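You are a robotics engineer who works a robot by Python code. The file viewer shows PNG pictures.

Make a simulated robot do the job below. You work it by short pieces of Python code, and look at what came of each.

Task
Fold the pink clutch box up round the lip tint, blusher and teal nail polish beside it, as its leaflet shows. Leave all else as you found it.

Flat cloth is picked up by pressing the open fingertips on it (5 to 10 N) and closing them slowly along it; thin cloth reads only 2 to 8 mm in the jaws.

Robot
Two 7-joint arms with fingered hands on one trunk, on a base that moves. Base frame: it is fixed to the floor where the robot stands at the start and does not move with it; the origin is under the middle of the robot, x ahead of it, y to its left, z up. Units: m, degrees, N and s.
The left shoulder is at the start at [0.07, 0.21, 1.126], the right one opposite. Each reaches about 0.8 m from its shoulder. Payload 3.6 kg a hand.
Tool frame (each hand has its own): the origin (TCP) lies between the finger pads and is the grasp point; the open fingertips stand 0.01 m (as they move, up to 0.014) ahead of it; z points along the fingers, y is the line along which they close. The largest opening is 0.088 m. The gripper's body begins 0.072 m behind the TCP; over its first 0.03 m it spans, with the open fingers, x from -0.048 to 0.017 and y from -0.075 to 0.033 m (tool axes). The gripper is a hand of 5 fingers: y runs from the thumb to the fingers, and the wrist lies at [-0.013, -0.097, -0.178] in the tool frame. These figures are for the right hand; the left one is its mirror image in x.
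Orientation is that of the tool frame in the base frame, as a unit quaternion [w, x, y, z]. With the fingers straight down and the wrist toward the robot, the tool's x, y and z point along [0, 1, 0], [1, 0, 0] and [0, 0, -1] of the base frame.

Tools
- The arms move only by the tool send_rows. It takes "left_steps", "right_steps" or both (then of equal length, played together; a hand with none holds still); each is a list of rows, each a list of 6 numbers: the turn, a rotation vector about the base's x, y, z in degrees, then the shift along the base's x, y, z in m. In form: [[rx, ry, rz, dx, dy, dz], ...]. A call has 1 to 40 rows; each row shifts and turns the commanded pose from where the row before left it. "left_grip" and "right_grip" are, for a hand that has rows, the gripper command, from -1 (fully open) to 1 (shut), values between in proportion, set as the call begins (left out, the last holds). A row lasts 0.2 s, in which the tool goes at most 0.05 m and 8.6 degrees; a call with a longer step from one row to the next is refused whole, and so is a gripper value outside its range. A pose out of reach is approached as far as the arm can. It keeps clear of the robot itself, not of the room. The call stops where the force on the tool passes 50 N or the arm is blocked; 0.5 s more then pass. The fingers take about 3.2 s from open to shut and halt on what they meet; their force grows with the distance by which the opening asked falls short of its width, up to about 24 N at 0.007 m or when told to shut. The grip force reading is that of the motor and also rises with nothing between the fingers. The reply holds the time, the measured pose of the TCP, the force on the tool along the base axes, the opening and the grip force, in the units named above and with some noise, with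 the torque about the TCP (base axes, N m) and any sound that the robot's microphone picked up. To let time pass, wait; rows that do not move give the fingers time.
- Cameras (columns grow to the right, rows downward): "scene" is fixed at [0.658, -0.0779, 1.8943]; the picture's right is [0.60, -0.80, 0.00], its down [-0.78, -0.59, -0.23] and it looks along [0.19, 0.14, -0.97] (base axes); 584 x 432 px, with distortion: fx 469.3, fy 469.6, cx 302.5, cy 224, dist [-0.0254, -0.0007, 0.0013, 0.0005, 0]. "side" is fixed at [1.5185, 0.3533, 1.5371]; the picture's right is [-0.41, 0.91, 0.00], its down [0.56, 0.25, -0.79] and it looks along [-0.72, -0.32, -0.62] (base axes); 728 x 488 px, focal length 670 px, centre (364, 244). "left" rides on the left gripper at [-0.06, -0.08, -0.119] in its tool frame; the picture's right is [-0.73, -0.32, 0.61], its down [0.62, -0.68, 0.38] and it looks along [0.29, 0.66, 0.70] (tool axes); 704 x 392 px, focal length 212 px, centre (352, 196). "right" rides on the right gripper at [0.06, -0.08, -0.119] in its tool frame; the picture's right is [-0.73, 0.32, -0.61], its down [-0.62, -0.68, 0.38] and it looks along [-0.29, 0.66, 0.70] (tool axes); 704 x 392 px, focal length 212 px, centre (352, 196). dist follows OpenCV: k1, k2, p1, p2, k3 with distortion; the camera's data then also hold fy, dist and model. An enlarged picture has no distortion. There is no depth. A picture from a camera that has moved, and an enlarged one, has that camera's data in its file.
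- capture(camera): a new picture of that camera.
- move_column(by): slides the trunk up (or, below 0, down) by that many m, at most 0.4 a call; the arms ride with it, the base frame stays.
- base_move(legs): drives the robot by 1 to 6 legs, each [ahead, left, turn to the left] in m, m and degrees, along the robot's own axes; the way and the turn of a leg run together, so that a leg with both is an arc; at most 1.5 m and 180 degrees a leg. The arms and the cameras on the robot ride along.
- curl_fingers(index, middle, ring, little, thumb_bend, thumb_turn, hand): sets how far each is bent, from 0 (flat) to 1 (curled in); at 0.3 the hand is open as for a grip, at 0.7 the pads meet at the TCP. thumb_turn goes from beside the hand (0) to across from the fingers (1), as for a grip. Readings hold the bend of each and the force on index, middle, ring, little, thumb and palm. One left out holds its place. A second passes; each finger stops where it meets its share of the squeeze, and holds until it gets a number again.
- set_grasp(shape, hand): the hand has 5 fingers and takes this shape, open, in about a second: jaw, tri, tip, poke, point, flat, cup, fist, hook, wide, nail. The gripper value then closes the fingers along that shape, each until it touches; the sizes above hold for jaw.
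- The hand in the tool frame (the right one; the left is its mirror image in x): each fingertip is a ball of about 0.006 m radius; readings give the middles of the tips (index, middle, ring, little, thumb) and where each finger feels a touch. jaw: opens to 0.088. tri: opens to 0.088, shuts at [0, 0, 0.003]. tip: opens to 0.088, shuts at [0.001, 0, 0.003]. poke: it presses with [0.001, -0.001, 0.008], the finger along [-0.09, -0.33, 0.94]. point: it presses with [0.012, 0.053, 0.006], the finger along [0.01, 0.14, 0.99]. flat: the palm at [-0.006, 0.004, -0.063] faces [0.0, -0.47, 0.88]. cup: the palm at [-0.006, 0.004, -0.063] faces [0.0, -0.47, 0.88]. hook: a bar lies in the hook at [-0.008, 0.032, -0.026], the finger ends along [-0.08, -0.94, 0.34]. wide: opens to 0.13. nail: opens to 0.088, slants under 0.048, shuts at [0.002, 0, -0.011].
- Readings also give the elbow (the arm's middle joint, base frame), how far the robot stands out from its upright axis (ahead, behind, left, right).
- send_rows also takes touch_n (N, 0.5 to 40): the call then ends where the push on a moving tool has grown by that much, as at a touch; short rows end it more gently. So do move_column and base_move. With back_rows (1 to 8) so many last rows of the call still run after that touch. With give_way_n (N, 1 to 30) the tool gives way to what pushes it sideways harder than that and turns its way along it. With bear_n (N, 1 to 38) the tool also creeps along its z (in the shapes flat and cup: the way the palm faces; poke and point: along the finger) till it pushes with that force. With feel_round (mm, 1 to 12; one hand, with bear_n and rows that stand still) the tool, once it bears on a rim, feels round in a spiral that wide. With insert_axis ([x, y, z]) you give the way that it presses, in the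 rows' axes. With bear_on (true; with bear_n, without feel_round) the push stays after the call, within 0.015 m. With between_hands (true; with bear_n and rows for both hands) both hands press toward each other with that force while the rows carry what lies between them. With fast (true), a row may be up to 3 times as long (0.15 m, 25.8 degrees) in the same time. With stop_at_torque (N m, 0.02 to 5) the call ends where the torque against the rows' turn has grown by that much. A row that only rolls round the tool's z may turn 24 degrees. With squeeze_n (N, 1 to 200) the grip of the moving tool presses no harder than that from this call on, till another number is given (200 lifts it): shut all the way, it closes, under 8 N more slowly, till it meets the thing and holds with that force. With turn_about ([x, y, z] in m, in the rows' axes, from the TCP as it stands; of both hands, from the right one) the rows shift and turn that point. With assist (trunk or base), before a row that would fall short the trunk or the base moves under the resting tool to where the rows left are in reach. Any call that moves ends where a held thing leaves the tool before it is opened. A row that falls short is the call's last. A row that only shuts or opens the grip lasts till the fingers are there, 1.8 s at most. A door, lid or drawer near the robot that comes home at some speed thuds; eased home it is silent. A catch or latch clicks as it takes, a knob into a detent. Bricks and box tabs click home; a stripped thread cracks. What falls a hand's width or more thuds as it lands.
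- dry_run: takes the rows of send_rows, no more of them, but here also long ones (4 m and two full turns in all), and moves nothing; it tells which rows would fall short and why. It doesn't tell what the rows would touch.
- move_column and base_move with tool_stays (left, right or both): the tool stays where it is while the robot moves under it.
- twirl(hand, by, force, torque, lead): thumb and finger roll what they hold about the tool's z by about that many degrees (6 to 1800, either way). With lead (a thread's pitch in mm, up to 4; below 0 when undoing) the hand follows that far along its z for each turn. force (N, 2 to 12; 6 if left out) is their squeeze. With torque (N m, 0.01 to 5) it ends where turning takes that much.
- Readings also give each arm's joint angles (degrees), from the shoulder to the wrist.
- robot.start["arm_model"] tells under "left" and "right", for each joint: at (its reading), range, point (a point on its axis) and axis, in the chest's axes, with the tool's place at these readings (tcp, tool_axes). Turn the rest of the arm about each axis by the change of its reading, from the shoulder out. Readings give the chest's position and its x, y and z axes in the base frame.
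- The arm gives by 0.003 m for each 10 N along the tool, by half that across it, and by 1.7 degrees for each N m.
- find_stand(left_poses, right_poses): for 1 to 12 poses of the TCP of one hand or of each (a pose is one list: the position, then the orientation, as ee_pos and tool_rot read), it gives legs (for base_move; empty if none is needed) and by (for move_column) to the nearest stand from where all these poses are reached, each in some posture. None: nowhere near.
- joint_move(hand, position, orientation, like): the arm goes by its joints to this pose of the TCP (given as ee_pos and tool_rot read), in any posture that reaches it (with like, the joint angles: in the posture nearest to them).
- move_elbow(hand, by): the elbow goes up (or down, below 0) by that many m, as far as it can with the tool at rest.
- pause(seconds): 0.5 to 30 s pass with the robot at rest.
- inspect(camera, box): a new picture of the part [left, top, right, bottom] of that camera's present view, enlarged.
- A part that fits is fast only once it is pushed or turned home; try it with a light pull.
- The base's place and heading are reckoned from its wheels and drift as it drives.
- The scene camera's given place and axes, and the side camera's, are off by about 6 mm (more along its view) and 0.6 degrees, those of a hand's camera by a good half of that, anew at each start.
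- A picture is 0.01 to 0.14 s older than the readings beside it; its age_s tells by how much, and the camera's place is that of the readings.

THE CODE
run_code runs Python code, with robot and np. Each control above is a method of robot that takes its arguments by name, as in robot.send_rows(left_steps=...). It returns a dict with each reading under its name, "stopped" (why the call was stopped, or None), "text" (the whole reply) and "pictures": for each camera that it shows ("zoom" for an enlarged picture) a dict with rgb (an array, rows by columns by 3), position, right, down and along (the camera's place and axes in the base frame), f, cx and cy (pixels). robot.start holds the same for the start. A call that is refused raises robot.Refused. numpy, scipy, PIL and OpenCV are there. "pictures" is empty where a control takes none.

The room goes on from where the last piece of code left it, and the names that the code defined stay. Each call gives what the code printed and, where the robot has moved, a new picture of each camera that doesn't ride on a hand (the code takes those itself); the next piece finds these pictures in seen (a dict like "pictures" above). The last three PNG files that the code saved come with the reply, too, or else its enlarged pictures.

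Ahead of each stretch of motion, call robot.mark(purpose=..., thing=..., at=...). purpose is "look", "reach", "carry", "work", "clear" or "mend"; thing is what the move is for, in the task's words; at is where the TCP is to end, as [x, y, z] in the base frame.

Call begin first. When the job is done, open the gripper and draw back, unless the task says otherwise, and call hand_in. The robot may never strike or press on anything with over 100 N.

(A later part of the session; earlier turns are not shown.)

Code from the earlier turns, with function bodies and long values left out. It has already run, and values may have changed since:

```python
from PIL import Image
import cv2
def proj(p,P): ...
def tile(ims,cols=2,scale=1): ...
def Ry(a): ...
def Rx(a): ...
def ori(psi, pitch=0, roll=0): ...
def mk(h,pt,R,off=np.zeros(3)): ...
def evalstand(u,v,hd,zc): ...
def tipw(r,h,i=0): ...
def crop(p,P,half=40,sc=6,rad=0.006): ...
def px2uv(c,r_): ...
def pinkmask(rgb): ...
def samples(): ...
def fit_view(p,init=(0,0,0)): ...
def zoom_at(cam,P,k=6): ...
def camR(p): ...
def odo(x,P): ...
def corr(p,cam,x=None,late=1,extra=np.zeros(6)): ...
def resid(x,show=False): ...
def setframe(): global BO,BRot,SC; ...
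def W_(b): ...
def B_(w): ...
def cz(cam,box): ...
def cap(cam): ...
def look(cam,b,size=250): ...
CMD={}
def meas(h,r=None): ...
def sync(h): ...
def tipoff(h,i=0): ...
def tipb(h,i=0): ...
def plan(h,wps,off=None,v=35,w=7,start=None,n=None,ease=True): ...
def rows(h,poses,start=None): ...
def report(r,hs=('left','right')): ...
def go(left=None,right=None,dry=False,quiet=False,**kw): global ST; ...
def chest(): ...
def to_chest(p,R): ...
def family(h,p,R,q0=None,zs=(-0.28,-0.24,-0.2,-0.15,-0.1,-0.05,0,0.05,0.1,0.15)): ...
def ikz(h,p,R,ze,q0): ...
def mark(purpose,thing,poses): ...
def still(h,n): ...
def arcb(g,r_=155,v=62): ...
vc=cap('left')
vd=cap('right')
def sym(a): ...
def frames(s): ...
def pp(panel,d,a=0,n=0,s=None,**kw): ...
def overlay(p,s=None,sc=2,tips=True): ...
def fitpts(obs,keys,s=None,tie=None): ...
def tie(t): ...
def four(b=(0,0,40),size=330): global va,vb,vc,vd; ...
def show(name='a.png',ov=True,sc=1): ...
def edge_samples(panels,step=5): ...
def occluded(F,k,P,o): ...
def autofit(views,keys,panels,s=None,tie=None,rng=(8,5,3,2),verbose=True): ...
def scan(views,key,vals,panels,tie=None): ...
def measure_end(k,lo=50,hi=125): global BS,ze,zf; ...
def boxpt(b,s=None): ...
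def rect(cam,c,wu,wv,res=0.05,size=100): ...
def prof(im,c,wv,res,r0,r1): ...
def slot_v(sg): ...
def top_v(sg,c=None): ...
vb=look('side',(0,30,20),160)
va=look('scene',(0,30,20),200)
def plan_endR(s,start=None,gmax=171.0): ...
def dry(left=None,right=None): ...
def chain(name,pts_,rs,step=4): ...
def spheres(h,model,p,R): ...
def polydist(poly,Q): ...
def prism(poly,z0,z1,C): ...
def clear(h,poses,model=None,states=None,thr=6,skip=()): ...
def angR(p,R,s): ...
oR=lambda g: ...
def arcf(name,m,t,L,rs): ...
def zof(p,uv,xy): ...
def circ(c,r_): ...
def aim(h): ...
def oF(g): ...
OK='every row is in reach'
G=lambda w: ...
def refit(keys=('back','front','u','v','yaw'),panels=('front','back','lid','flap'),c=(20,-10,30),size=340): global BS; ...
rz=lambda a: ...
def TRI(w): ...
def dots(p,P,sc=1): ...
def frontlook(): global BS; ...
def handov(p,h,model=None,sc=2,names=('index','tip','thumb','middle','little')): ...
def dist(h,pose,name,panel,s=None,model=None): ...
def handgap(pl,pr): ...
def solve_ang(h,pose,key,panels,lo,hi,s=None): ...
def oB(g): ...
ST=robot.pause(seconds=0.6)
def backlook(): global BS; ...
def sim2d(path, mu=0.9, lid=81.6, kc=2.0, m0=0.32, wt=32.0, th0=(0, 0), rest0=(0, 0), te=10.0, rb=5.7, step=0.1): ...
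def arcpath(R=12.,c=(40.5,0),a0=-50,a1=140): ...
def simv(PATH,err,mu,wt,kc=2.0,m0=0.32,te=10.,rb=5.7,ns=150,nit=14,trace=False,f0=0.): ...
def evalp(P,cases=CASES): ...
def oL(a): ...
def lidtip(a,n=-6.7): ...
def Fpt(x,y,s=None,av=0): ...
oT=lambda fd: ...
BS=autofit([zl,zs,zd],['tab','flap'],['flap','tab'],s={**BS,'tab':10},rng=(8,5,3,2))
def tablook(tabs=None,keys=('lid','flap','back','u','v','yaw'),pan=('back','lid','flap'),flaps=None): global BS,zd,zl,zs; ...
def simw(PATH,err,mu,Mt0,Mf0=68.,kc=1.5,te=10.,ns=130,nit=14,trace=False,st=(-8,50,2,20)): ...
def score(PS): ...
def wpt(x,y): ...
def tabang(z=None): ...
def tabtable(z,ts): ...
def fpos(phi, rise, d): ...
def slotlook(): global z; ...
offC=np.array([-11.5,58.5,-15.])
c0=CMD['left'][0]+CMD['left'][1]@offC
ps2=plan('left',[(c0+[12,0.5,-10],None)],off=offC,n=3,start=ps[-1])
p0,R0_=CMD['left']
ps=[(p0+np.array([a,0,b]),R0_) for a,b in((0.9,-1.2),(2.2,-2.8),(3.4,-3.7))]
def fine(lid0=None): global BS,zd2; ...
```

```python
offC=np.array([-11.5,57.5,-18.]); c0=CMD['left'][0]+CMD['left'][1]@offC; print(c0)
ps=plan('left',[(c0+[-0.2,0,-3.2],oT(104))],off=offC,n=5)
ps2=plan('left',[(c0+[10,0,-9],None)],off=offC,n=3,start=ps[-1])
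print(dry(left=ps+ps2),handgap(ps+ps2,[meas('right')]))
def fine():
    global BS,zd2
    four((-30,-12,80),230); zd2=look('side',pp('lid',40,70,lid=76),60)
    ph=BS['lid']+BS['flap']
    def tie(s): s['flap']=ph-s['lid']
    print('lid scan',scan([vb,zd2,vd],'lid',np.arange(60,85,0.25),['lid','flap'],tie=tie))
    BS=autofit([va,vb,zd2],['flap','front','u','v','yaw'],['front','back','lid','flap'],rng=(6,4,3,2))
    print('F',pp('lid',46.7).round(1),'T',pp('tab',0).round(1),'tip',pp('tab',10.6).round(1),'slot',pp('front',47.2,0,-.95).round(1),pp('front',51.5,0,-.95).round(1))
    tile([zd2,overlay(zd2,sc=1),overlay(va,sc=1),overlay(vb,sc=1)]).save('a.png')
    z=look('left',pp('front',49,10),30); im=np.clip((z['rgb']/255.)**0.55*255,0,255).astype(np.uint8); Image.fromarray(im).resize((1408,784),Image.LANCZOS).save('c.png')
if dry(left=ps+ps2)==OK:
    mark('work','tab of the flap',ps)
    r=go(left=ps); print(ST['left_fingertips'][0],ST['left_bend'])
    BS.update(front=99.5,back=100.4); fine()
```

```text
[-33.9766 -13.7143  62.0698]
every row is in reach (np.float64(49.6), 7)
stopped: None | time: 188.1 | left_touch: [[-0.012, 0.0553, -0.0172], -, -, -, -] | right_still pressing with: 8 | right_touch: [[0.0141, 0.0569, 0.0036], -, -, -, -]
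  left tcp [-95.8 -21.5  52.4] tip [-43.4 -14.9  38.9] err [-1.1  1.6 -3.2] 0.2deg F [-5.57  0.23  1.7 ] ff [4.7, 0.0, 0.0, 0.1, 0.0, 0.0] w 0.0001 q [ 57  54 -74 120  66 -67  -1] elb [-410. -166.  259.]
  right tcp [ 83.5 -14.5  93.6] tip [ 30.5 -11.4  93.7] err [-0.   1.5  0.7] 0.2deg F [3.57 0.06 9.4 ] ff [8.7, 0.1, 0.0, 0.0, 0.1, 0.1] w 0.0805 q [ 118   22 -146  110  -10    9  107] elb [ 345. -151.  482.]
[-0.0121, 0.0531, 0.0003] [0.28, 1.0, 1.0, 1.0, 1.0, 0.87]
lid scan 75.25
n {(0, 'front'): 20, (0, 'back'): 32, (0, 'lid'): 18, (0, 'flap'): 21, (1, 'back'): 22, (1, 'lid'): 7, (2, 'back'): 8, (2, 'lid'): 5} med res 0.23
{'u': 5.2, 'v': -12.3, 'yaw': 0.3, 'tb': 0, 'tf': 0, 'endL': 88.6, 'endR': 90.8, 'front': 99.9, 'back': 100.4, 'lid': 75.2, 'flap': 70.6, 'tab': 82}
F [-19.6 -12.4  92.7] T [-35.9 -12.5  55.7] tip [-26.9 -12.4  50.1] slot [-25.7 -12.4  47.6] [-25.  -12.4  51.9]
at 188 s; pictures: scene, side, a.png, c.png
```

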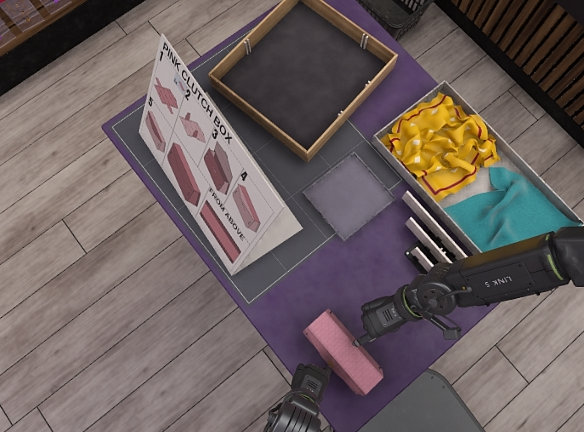

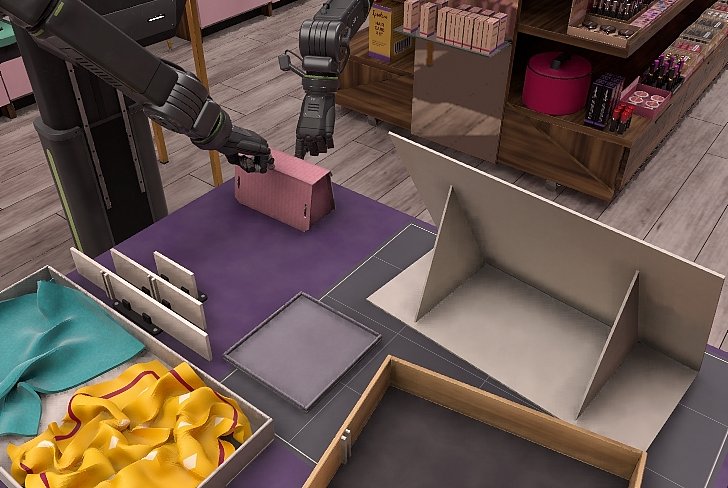

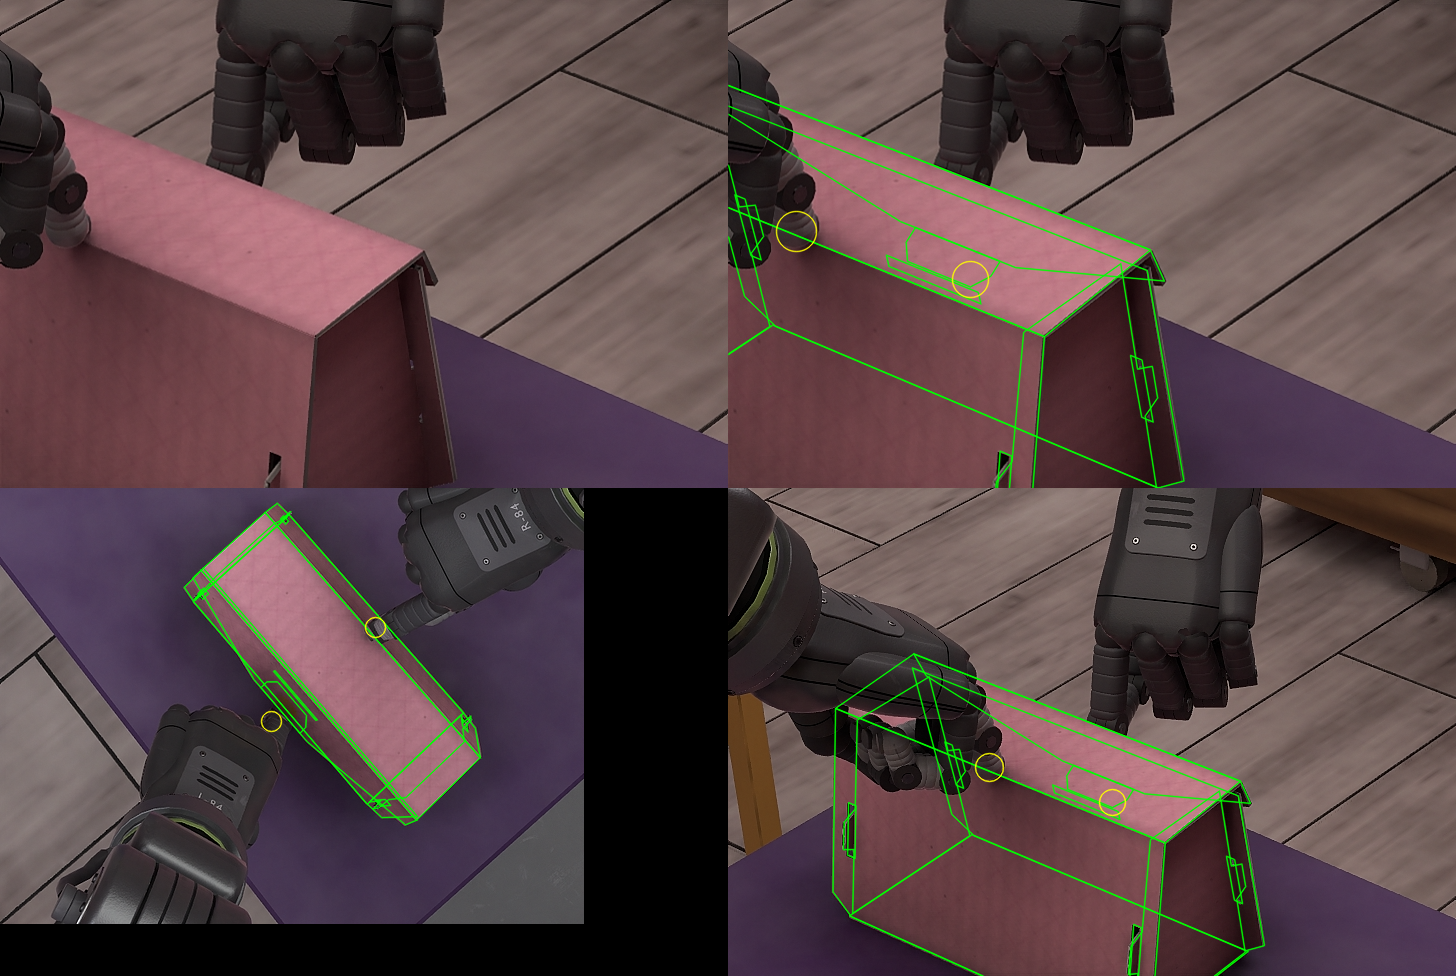

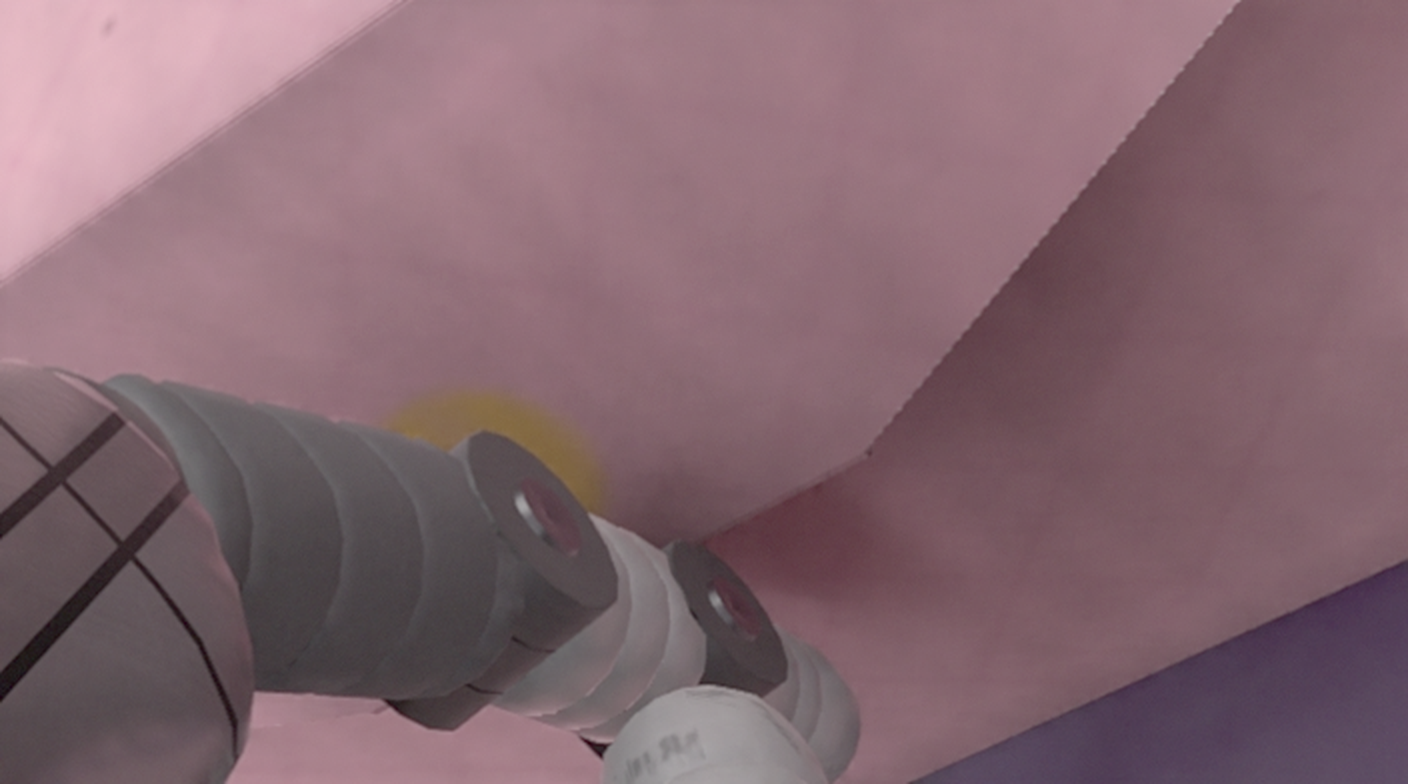

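```python
p0,R0_=CMD['left']
ps=[(p0+np.array([a,0,b]),R0_) for a,b in((0.2,-0.9),(0.6,-1.9))]
mark('work','tab of the flap',ps)
r=go(left=ps); print(ST['left_fingertips'][0],ST['left_bend'])
fine()
```

```text
stopped: None | time: 189.2 | left_touch: [[-0.013, 0.055, -0.0166], -, -, -, -] | right_still pressing with: 8 | right_touch: [[0.0142, 0.0561, 0.0054], -, -, -, -]
  left tcp [-96.4 -22.6  51.8] tip [-45.6 -15.3  39. ] err [-2.3  0.5 -1.9] 0.2deg F [-6.32 -1.06  1.4 ] ff [6.2, 0.0, 0.0, 0.1, 0.0, 0.1] w 0.0807 q [ 57  54 -74 119  66 -66  -2] elb [-409. -166.  260.]
  right tcp [ 83.4 -14.5  93.9] tip [ 30.4 -11.4  94.2] err [-0.1  1.5  1. ] 0.3deg F [ 4.71 -0.    8.4 ] ff [9.5, 0.0, 0.0, 0.1, 0.0, 0.1] w 0.0002 q [ 118   22 -146  110  -10    9  106] elb [ 348. -150.  481.]
[-0.0108, 0.0518, 0.0] [0.29, 1.0, 1.0, 1.0, 1.0, 0.87]
lid scan 76.25
n {(0, 'front'): 21, (0, 'back'): 32, (0, 'lid'): 18, (0, 'flap'): 20, (1, 'back'): 21, (1, 'lid'): 6, (2, 'front'): 1, (2, 'back'): 8, (2, 'lid'): 4} med res 0.24
{'u': 5.3, 'v': -12.2, 'yaw': 0.2, 'tb': 0, 'tf': 0, 'endL': 88.6, 'endR': 90.8, 'front': 99.3, 'back': 100.4, 'lid': 76.2, 'flap': 69.5, 'tab': 82}
F [-19.5 -12.3  91.9] T [-35.9 -12.4  54.9] tip [-26.9 -12.3  49.3] slot [-26.  -12.3  47.7] [-25.3 -12.3  51.9]
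at 189 s; pictures: scene, side, a.png, c.png
```

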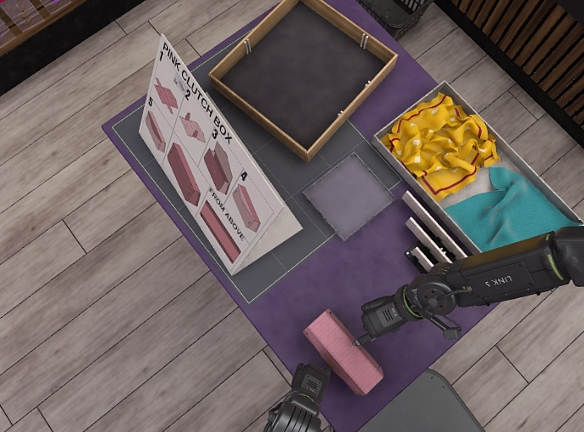

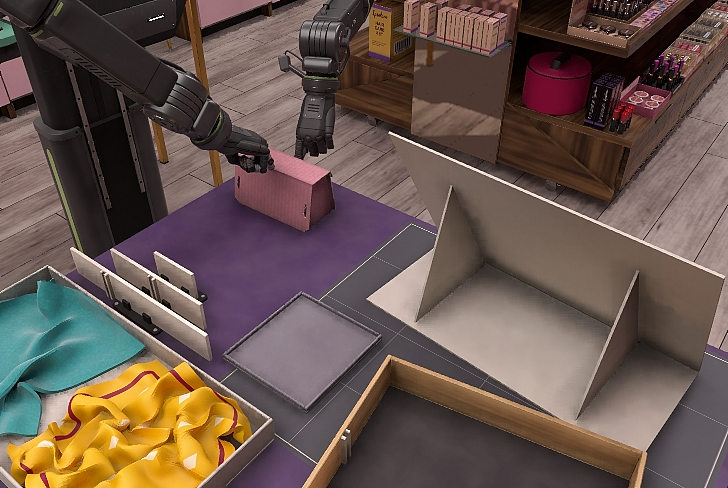

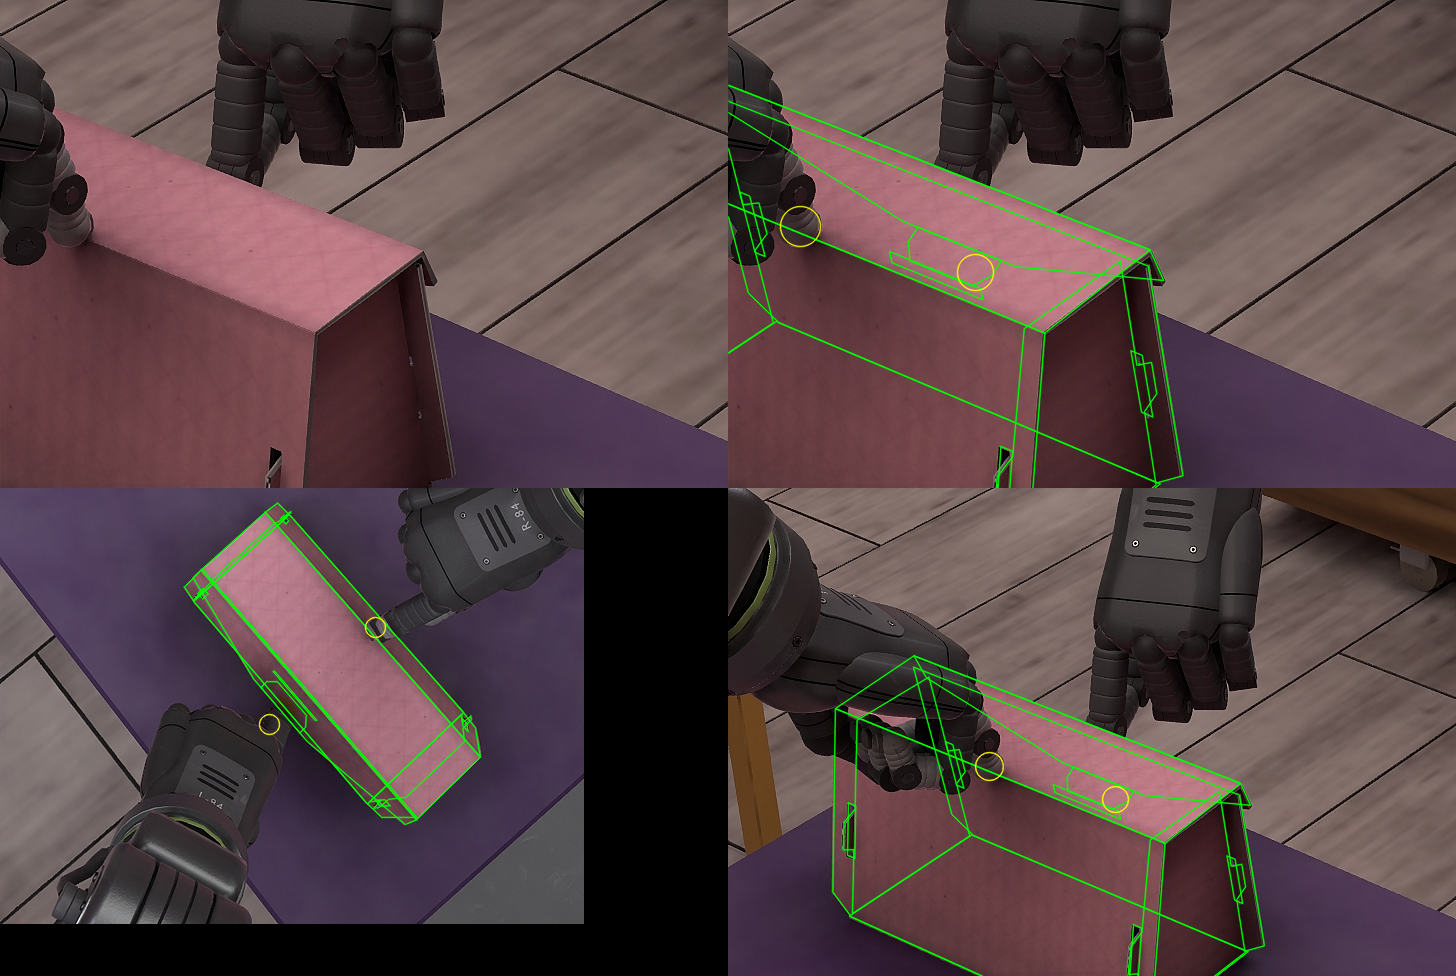

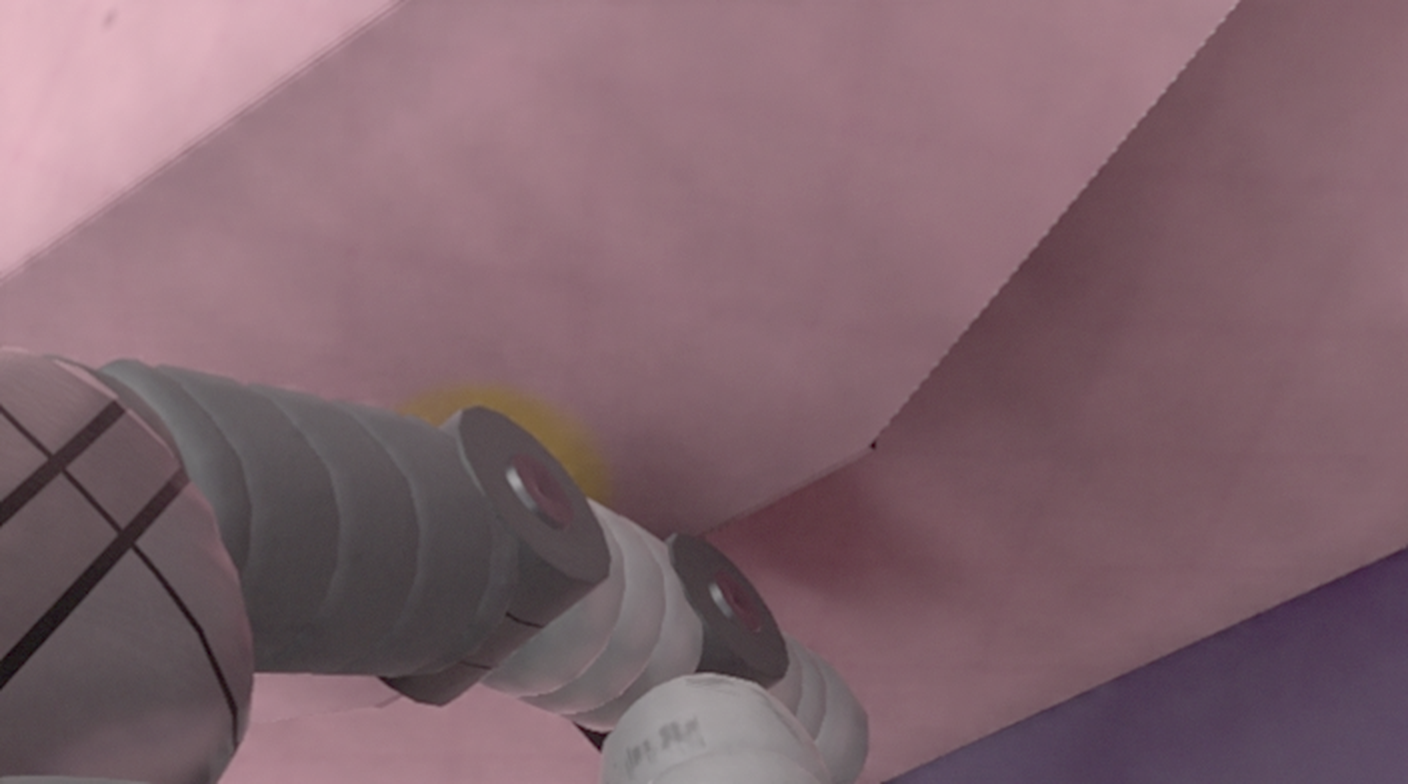

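```python
p0,R0_=CMD['left']
ps=[(p0+np.array([a,0,b]),R0_) for a,b in((-1.5,0.1),(-3.0,0.3))]
mark('work','tab of the flap',ps)
r=go(left=ps); print(ST['left_fingertips'][0],ST['left_bend'])
fine()
```

```text
stopped: None | time: 190.4 | left_touch: [[-0.0141, 0.0568, -0.0179], -, -, -, -] | right_still pressing with: 8 | right_touch: [[0.0137, 0.0573, 0.005], -, -, -, -]
  left tcp [-97.5 -22.2  51.5] tip [-44.  -15.1  38.5] err [-0.4  1.  -2.5] 0.2deg F [-3.34 -1.13  0.3 ] ff [3.5, 0.0, 0.0, 0.1, 0.0, 0.0] w 0.0 q [ 57  54 -74 120  67 -66  -2] elb [-410. -165.  262.]
  right tcp [ 83.9 -14.2  93.2] tip [ 29.9 -11.8  96. ] err [0.4 1.8 0.3] 0.2deg F [3.16 0.07 7.3 ] ff [8.2, 0.0, 0.0, 0.0, 0.1, 0.0] w 0.0806 q [ 118   22 -146  110  -10    9  107] elb [ 345. -149.  485.]
[-0.012, 0.0542, -0.0004] [0.27, 1.0, 1.0, 1.0, 1.0, 0.87]
lid scan 75.75
n {(0, 'front'): 19, (0, 'back'): 32, (0, 'lid'): 18, (0, 'flap'): 21, (1, 'back'): 23, (1, 'lid'): 6, (2, 'back'): 8, (2, 'lid'): 5} med res 0.25
{'u': 5.6, 'v': -12.2, 'yaw': 0.2, 'tb': 0, 'tf': 0, 'endL': 88.6, 'endR': 90.8, 'front': 100.6, 'back': 100.4, 'lid': 75.8, 'flap': 70.1, 'tab': 82}
F [-19.2 -12.3  92.3] T [-35.5 -12.4  55.2] tip [-26.5 -12.3  49.7] slot [-24.7 -12.3  47.5] [-23.9 -12.3  51.7]
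at 190 s; pictures: scene, side, a.png, c.png
```

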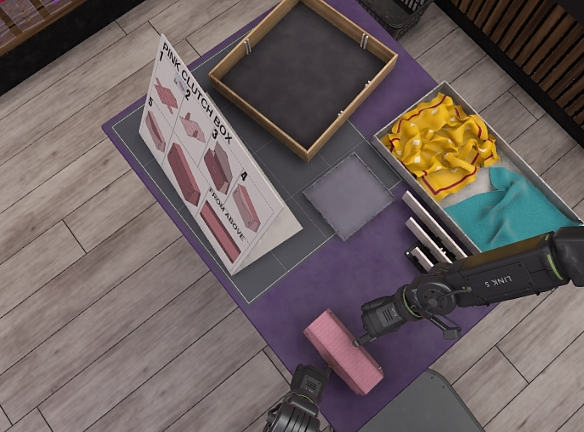

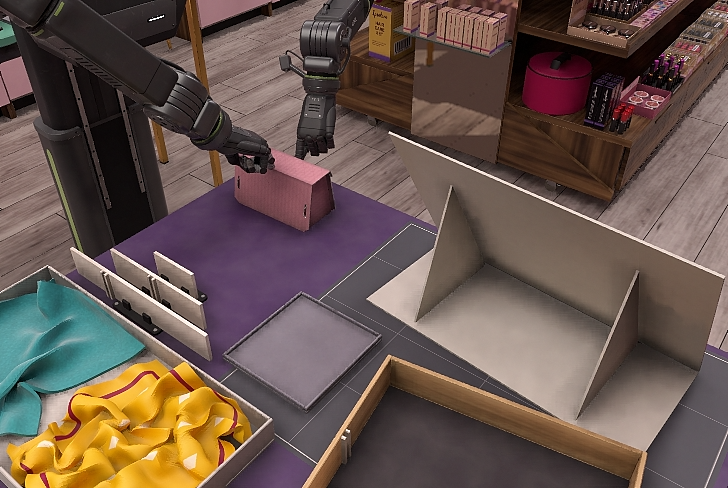

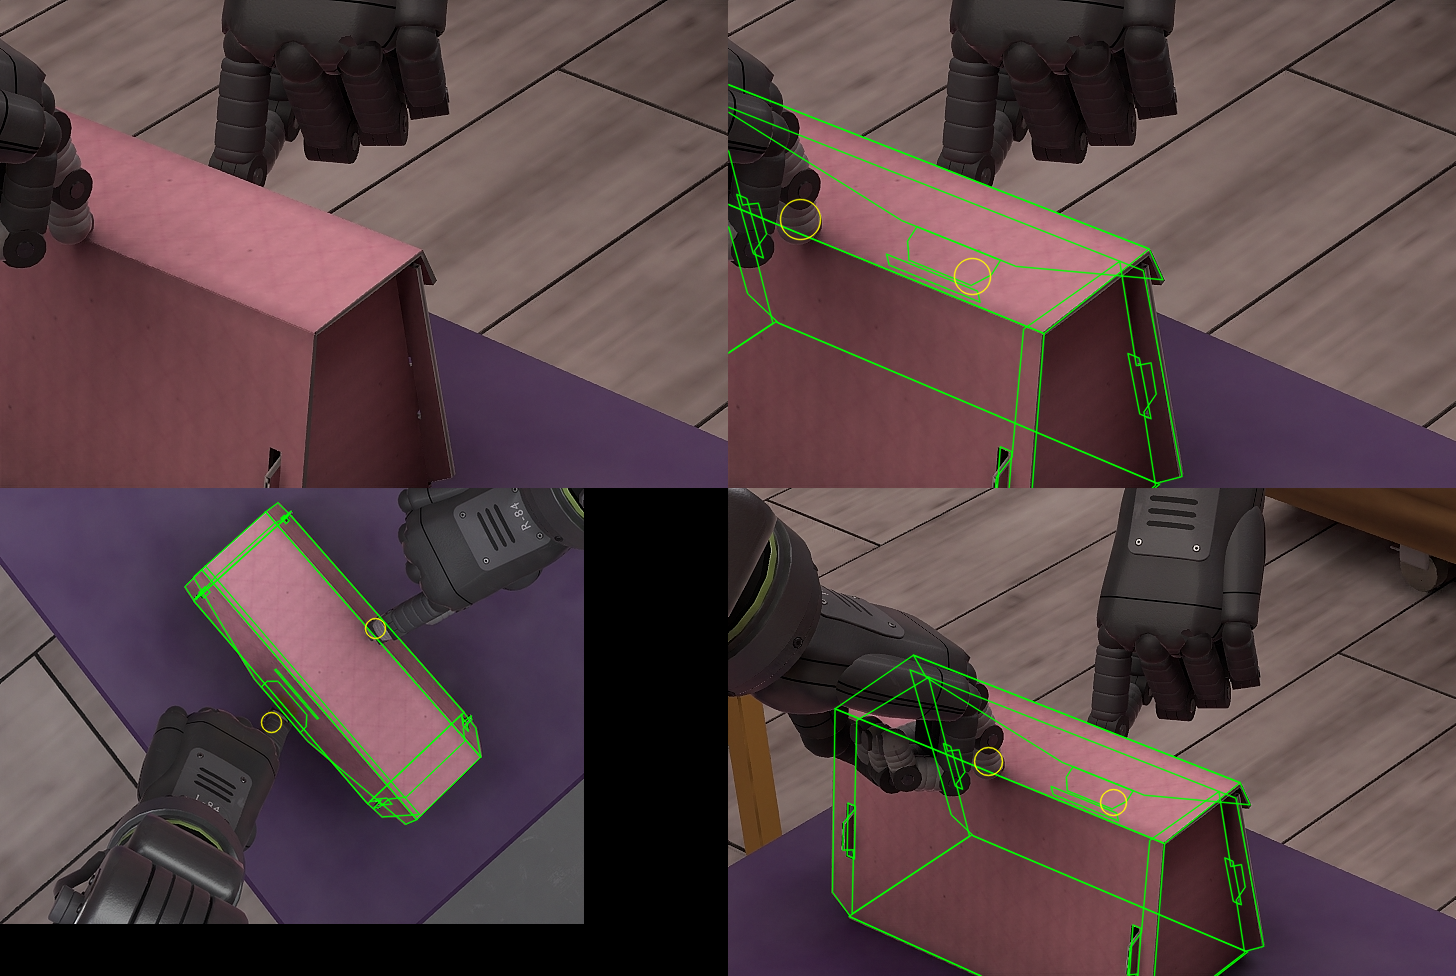

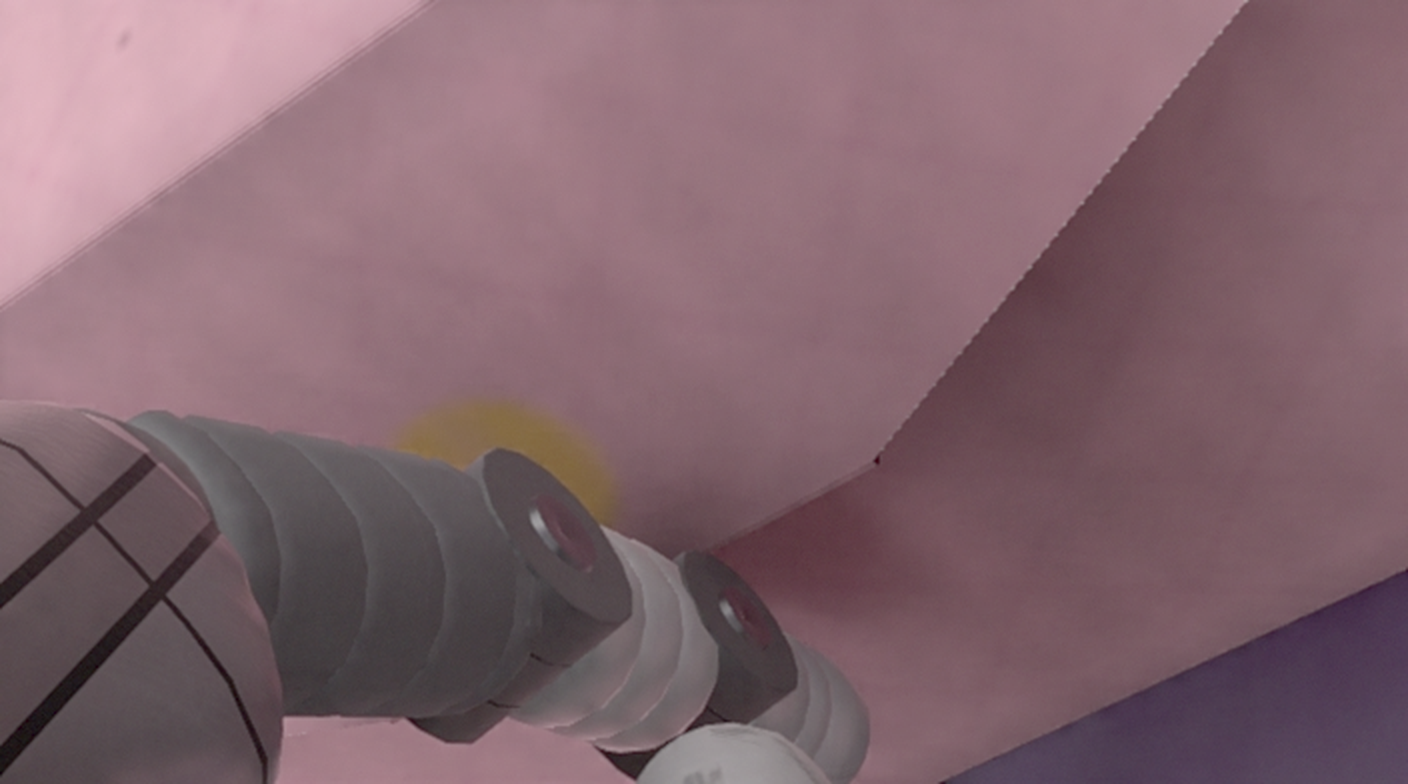

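```python
def crop(p,b,half=60,sc=5,marks=()):
    c=proj(p,W_(b)); x0,y0=int(c[0])-half,int(c[1])-half; x0=max(x0,0);y0=max(y0,0)
    im=np.ascontiguousarray(cv2.resize(p['rgb'][y0:y0+2*half,x0:x0+2*half],None,fx=sc,fy=sc,interpolation=cv2.INTER_CUBIC))
    im=np.clip((im/255.)**0.65*255,0,255).astype(np.uint8)
    for q,col in marks:
        uv=(proj(p,W_(q))-[x0,y0])*sc; cv2.circle(im,(int(uv[0]),int(uv[1])),3,col,-1)
    return im
def walllook():
    z1=look('side',pp('front',70,85),50); z2=look('scene',pp('front',40,-75),50); z3=look('left',pp('front',40,-75),50); z4=look('right',pp('front',80,-85),50)
    mk=lambda a:[(pp('front',87.3,a,n,front=f),c) for f,c in((98.4,(0,255,0)),(100.4,(255,255,0))) for n in(-.95,.95)]
    z1=look('side',pp('front',70,-85),50); z3=look('left',pp('front',55,80),70); z4=look('right',pp('front',80,85),50); z2=look('scene',pp('tab',0),60)
    tile([crop(z1,pp('front',80,-85),48,5,mk(-84.85)),np.clip((z3['rgb']/255.)**0.6*255,0,255).astype(np.uint8),z2,z4]).save('a.png')
walllook()
```

```text
at 190 s; pictures: a.png
```

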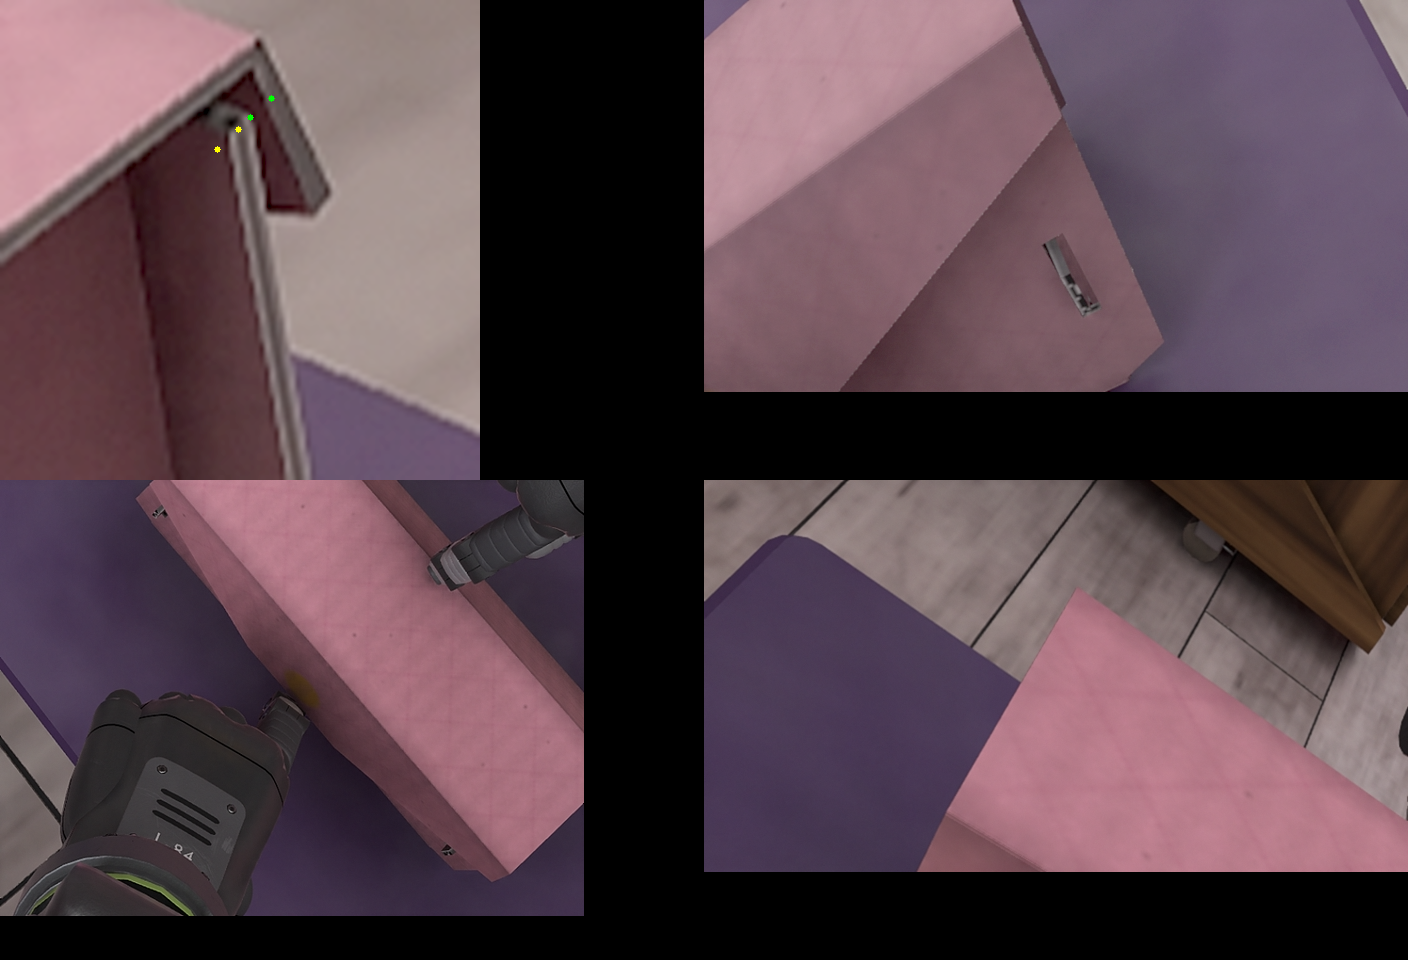

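```python
p0,R0_=CMD['left']
ps=[(p0+np.array([a,0,b]),R0_) for a,b in((-1.3,0),(-2.6,0))]
mark('work','tab of the flap',ps)
r=go(left=ps); print(ST['left_fingertips'][0],ST['left_bend'])
fine()
```

```text
stopped: None | time: 191.5 | left_touch: [[-0.013, 0.0566, -0.0176], -, -, -, -] | right_still pressing with: 8 | right_touch: [[0.0129, 0.0568, 0.0042], -, -, -, -]
  left tcp [-99.6 -21.7  52.4] tip [-46.3 -14.4  38.9] err [ 0.1  1.4 -1.6] 0.2deg F [-0.92  0.93  0.9 ] ff [1.2, 0.0, 0.1, 0.1, 0.1, 0.1] w 0.0 q [ 57  54 -74 120  67 -66  -2] elb [-407. -169.  263.]
  right tcp [ 83.5 -14.5  93.3] tip [ 29.  -12.3  93. ] err [-0.   1.5  0.4] 0.5deg F [1.7  0.16 9.  ] ff [9.7, 0.0, 0.0, 0.0, 0.0, 0.0] w 0.0 q [ 118   22 -146  110  -10    9  106] elb [ 347. -149.  481.]
[-0.0117, 0.0542, 0.0001] [0.27, 1.0, 1.0, 1.0, 1.0, 0.87]
lid scan 78.25
n {(0, 'front'): 13, (0, 'back'): 32, (0, 'lid'): 18, (0, 'flap'): 19, (1, 'back'): 23, (1, 'lid'): 9, (1, 'flap'): 2, (2, 'back'): 8, (2, 'lid'): 7, (2, 'flap'): 2} med res 0.25
{'u': 5.3, 'v': -12.2, 'yaw': 0.2, 'tb': 0, 'tf': 0, 'endL': 88.6, 'endR': 90.8, 'front': 100.8, 'back': 100.4, 'lid': 78.2, 'flap': -56.1, 'tab': 82}
F [-19.6 -12.3  90.3] T [-41.3 -12.4 124.4] tip [-51.  -12.4 120. ] slot [-24.8 -12.3  47.5] [-24.  -12.3  51.7]
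at 192 s; pictures: scene, side, a.png, c.png
```

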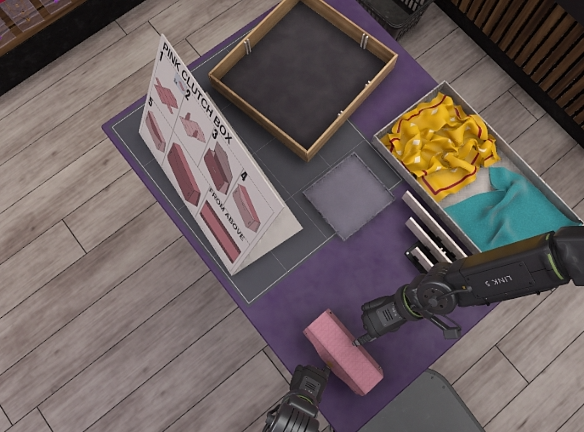

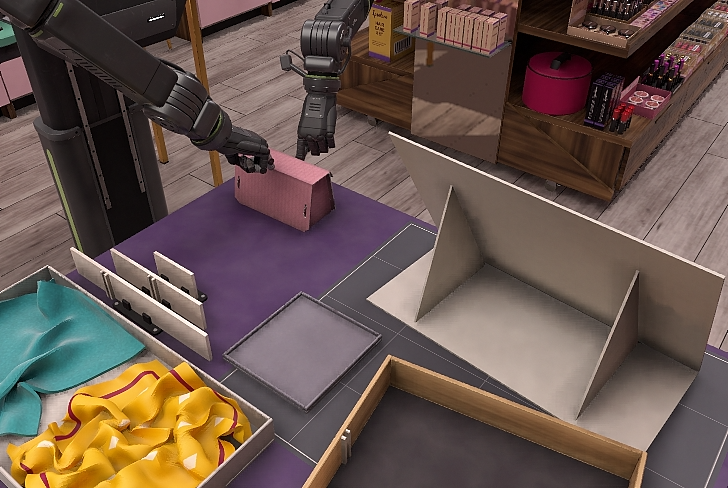

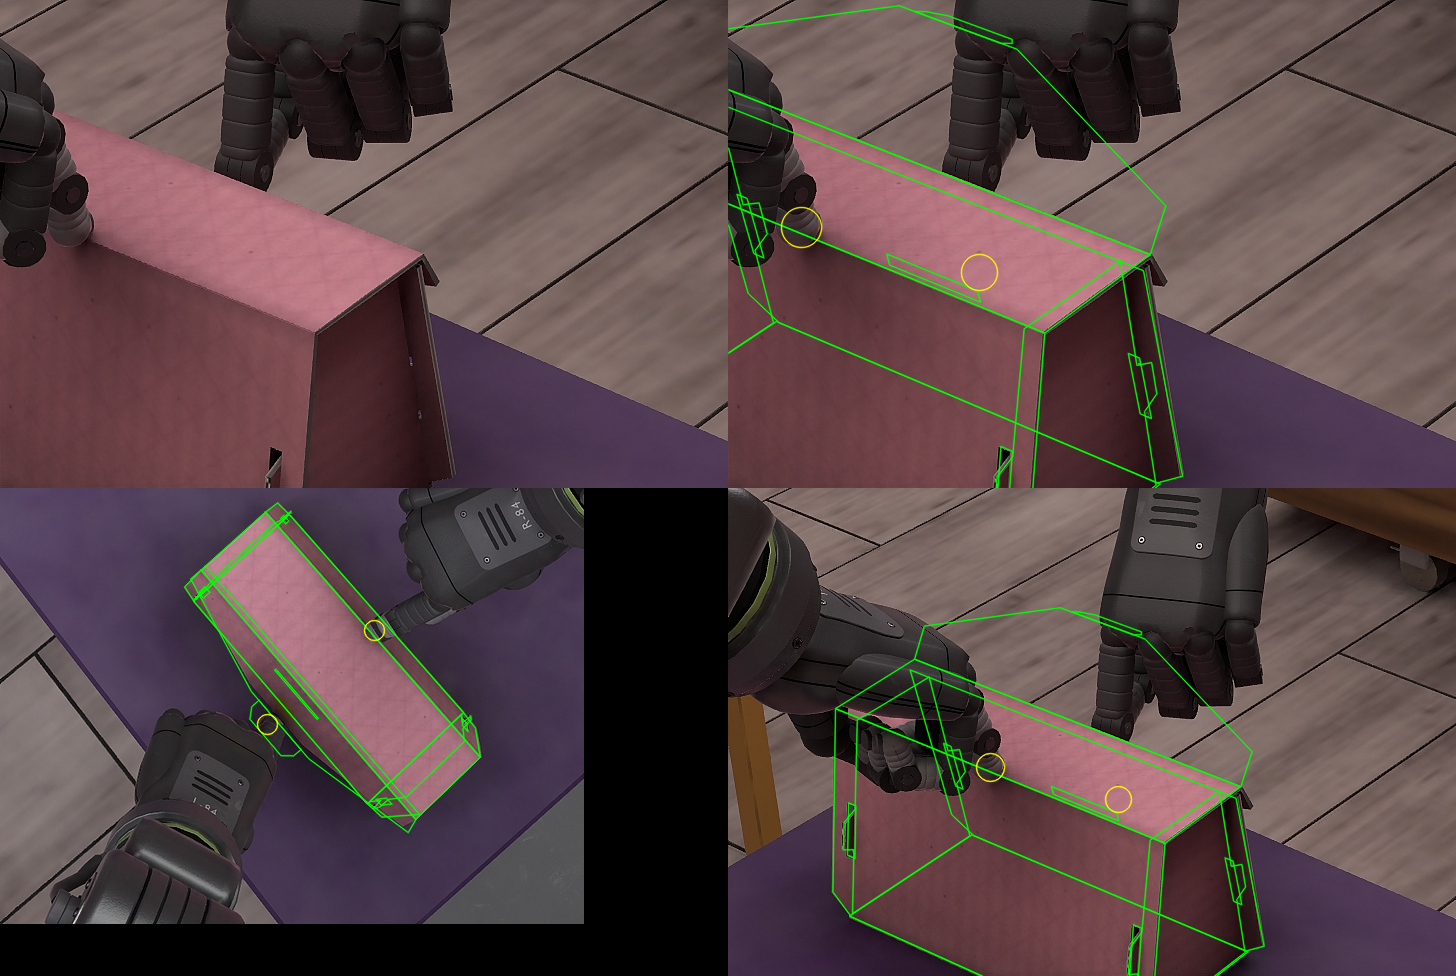

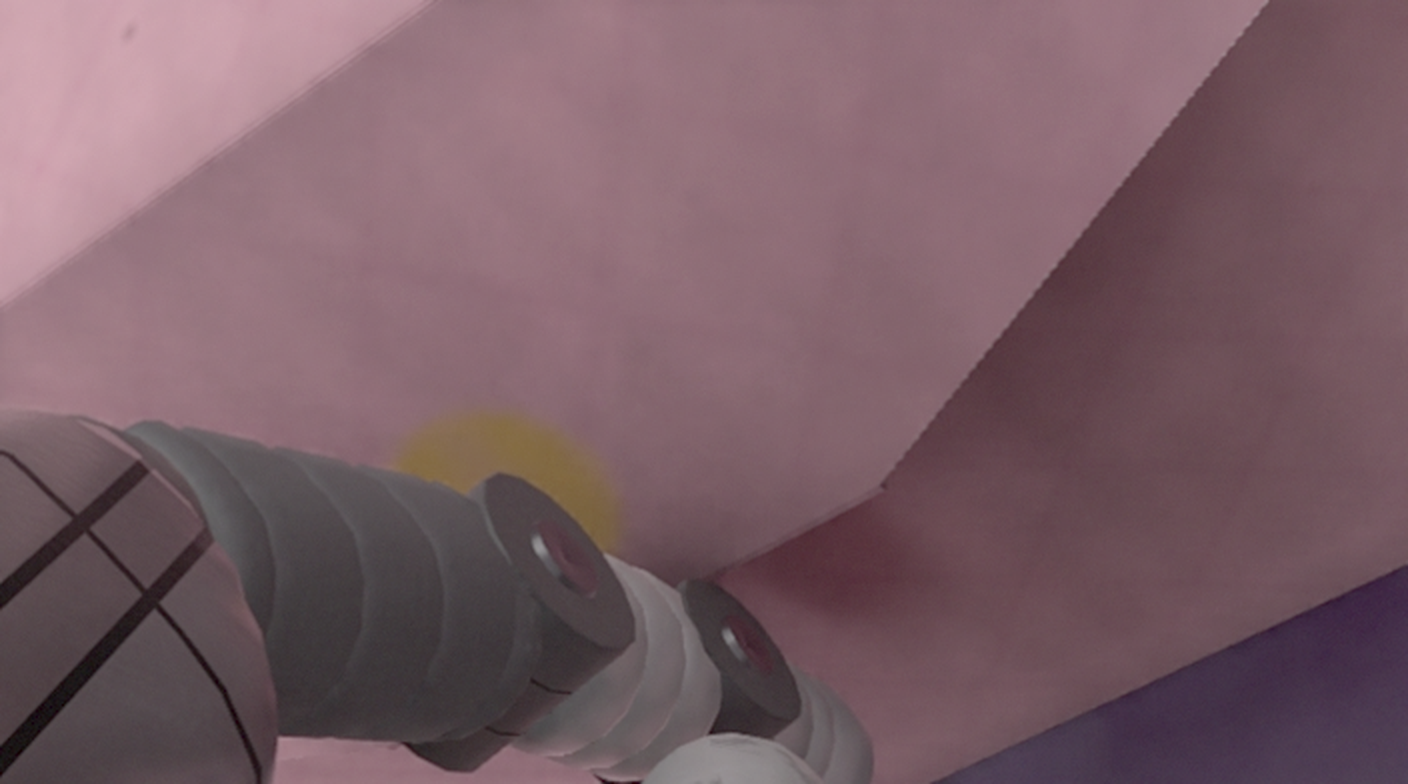

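```python
def fine():
    global BS,zd2
    four((-30,-12,80),230); zd2=look('side',pp('lid',40,70,lid=76),60); zs=look('scene',pp('front',70),60)
    ph=BS['lid']+BS['flap']
    def tie(s): s['flap']=ph-s['lid']
    print('lid scan',scan([vb,zd2,vd],'lid',np.arange(60,85,0.25),['lid','flap'],tie=tie),'flap scan',scan([va,zs,zd2],'flap',np.arange(50,88,0.25),['flap']))
    s=autofit([va,vb,zd2],['u','v','yaw'],['back','lid'],rng=(4,3,2),verbose=False); BS=s
    s=autofit([va,zs],['flap'],['flap'],rng=(4,3,2),verbose=False) if BS['flap']<73 else BS
    if abs(s['flap']-BS['flap'])<4: BS=s
    print({k:round(v,1) for k,v in BS.items()})
    print('F',pp('lid',46.7).round(1),'T',pp('tab',0).round(1),'tip',pp('tab',10.6).round(1),'slot',pp('front',47.2,0,-.95).round(1),pp('front',51.5,0,-.95).round(1))
    tile([zd2,overlay(zd2,sc=1),overlay(zs,sc=1),overlay(vb,sc=1)]).save('a.png')
    z=look('left',pp('front',49,10),40); im=np.clip((z['rgb']/255.)**0.55*255,0,255).astype(np.uint8); Image.fromarray(im).resize((1408,784),Image.LANCZOS).save('c.png')
BS.update(flap=63,front=99.6); fine()
```

```text
lid scan 77.5 flap scan 62.5
{'u': 5.3, 'v': -12.2, 'yaw': 0.2, 'tb': 0, 'tf': 0, 'endL': 88.6, 'endR': 90.8, 'front': 99.6, 'back': 100.4, 'lid': 77.5, 'flap': 64.5, 'tab': 82}
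F [-19.5 -12.3  90.9] T [-38.3 -12.3  55. ] tip [-29.7 -12.3  48.8] slot [-25.7 -12.3  47.6] [-25.  -12.3  51.9]
at 192 s; pictures: a.png, c.png
```

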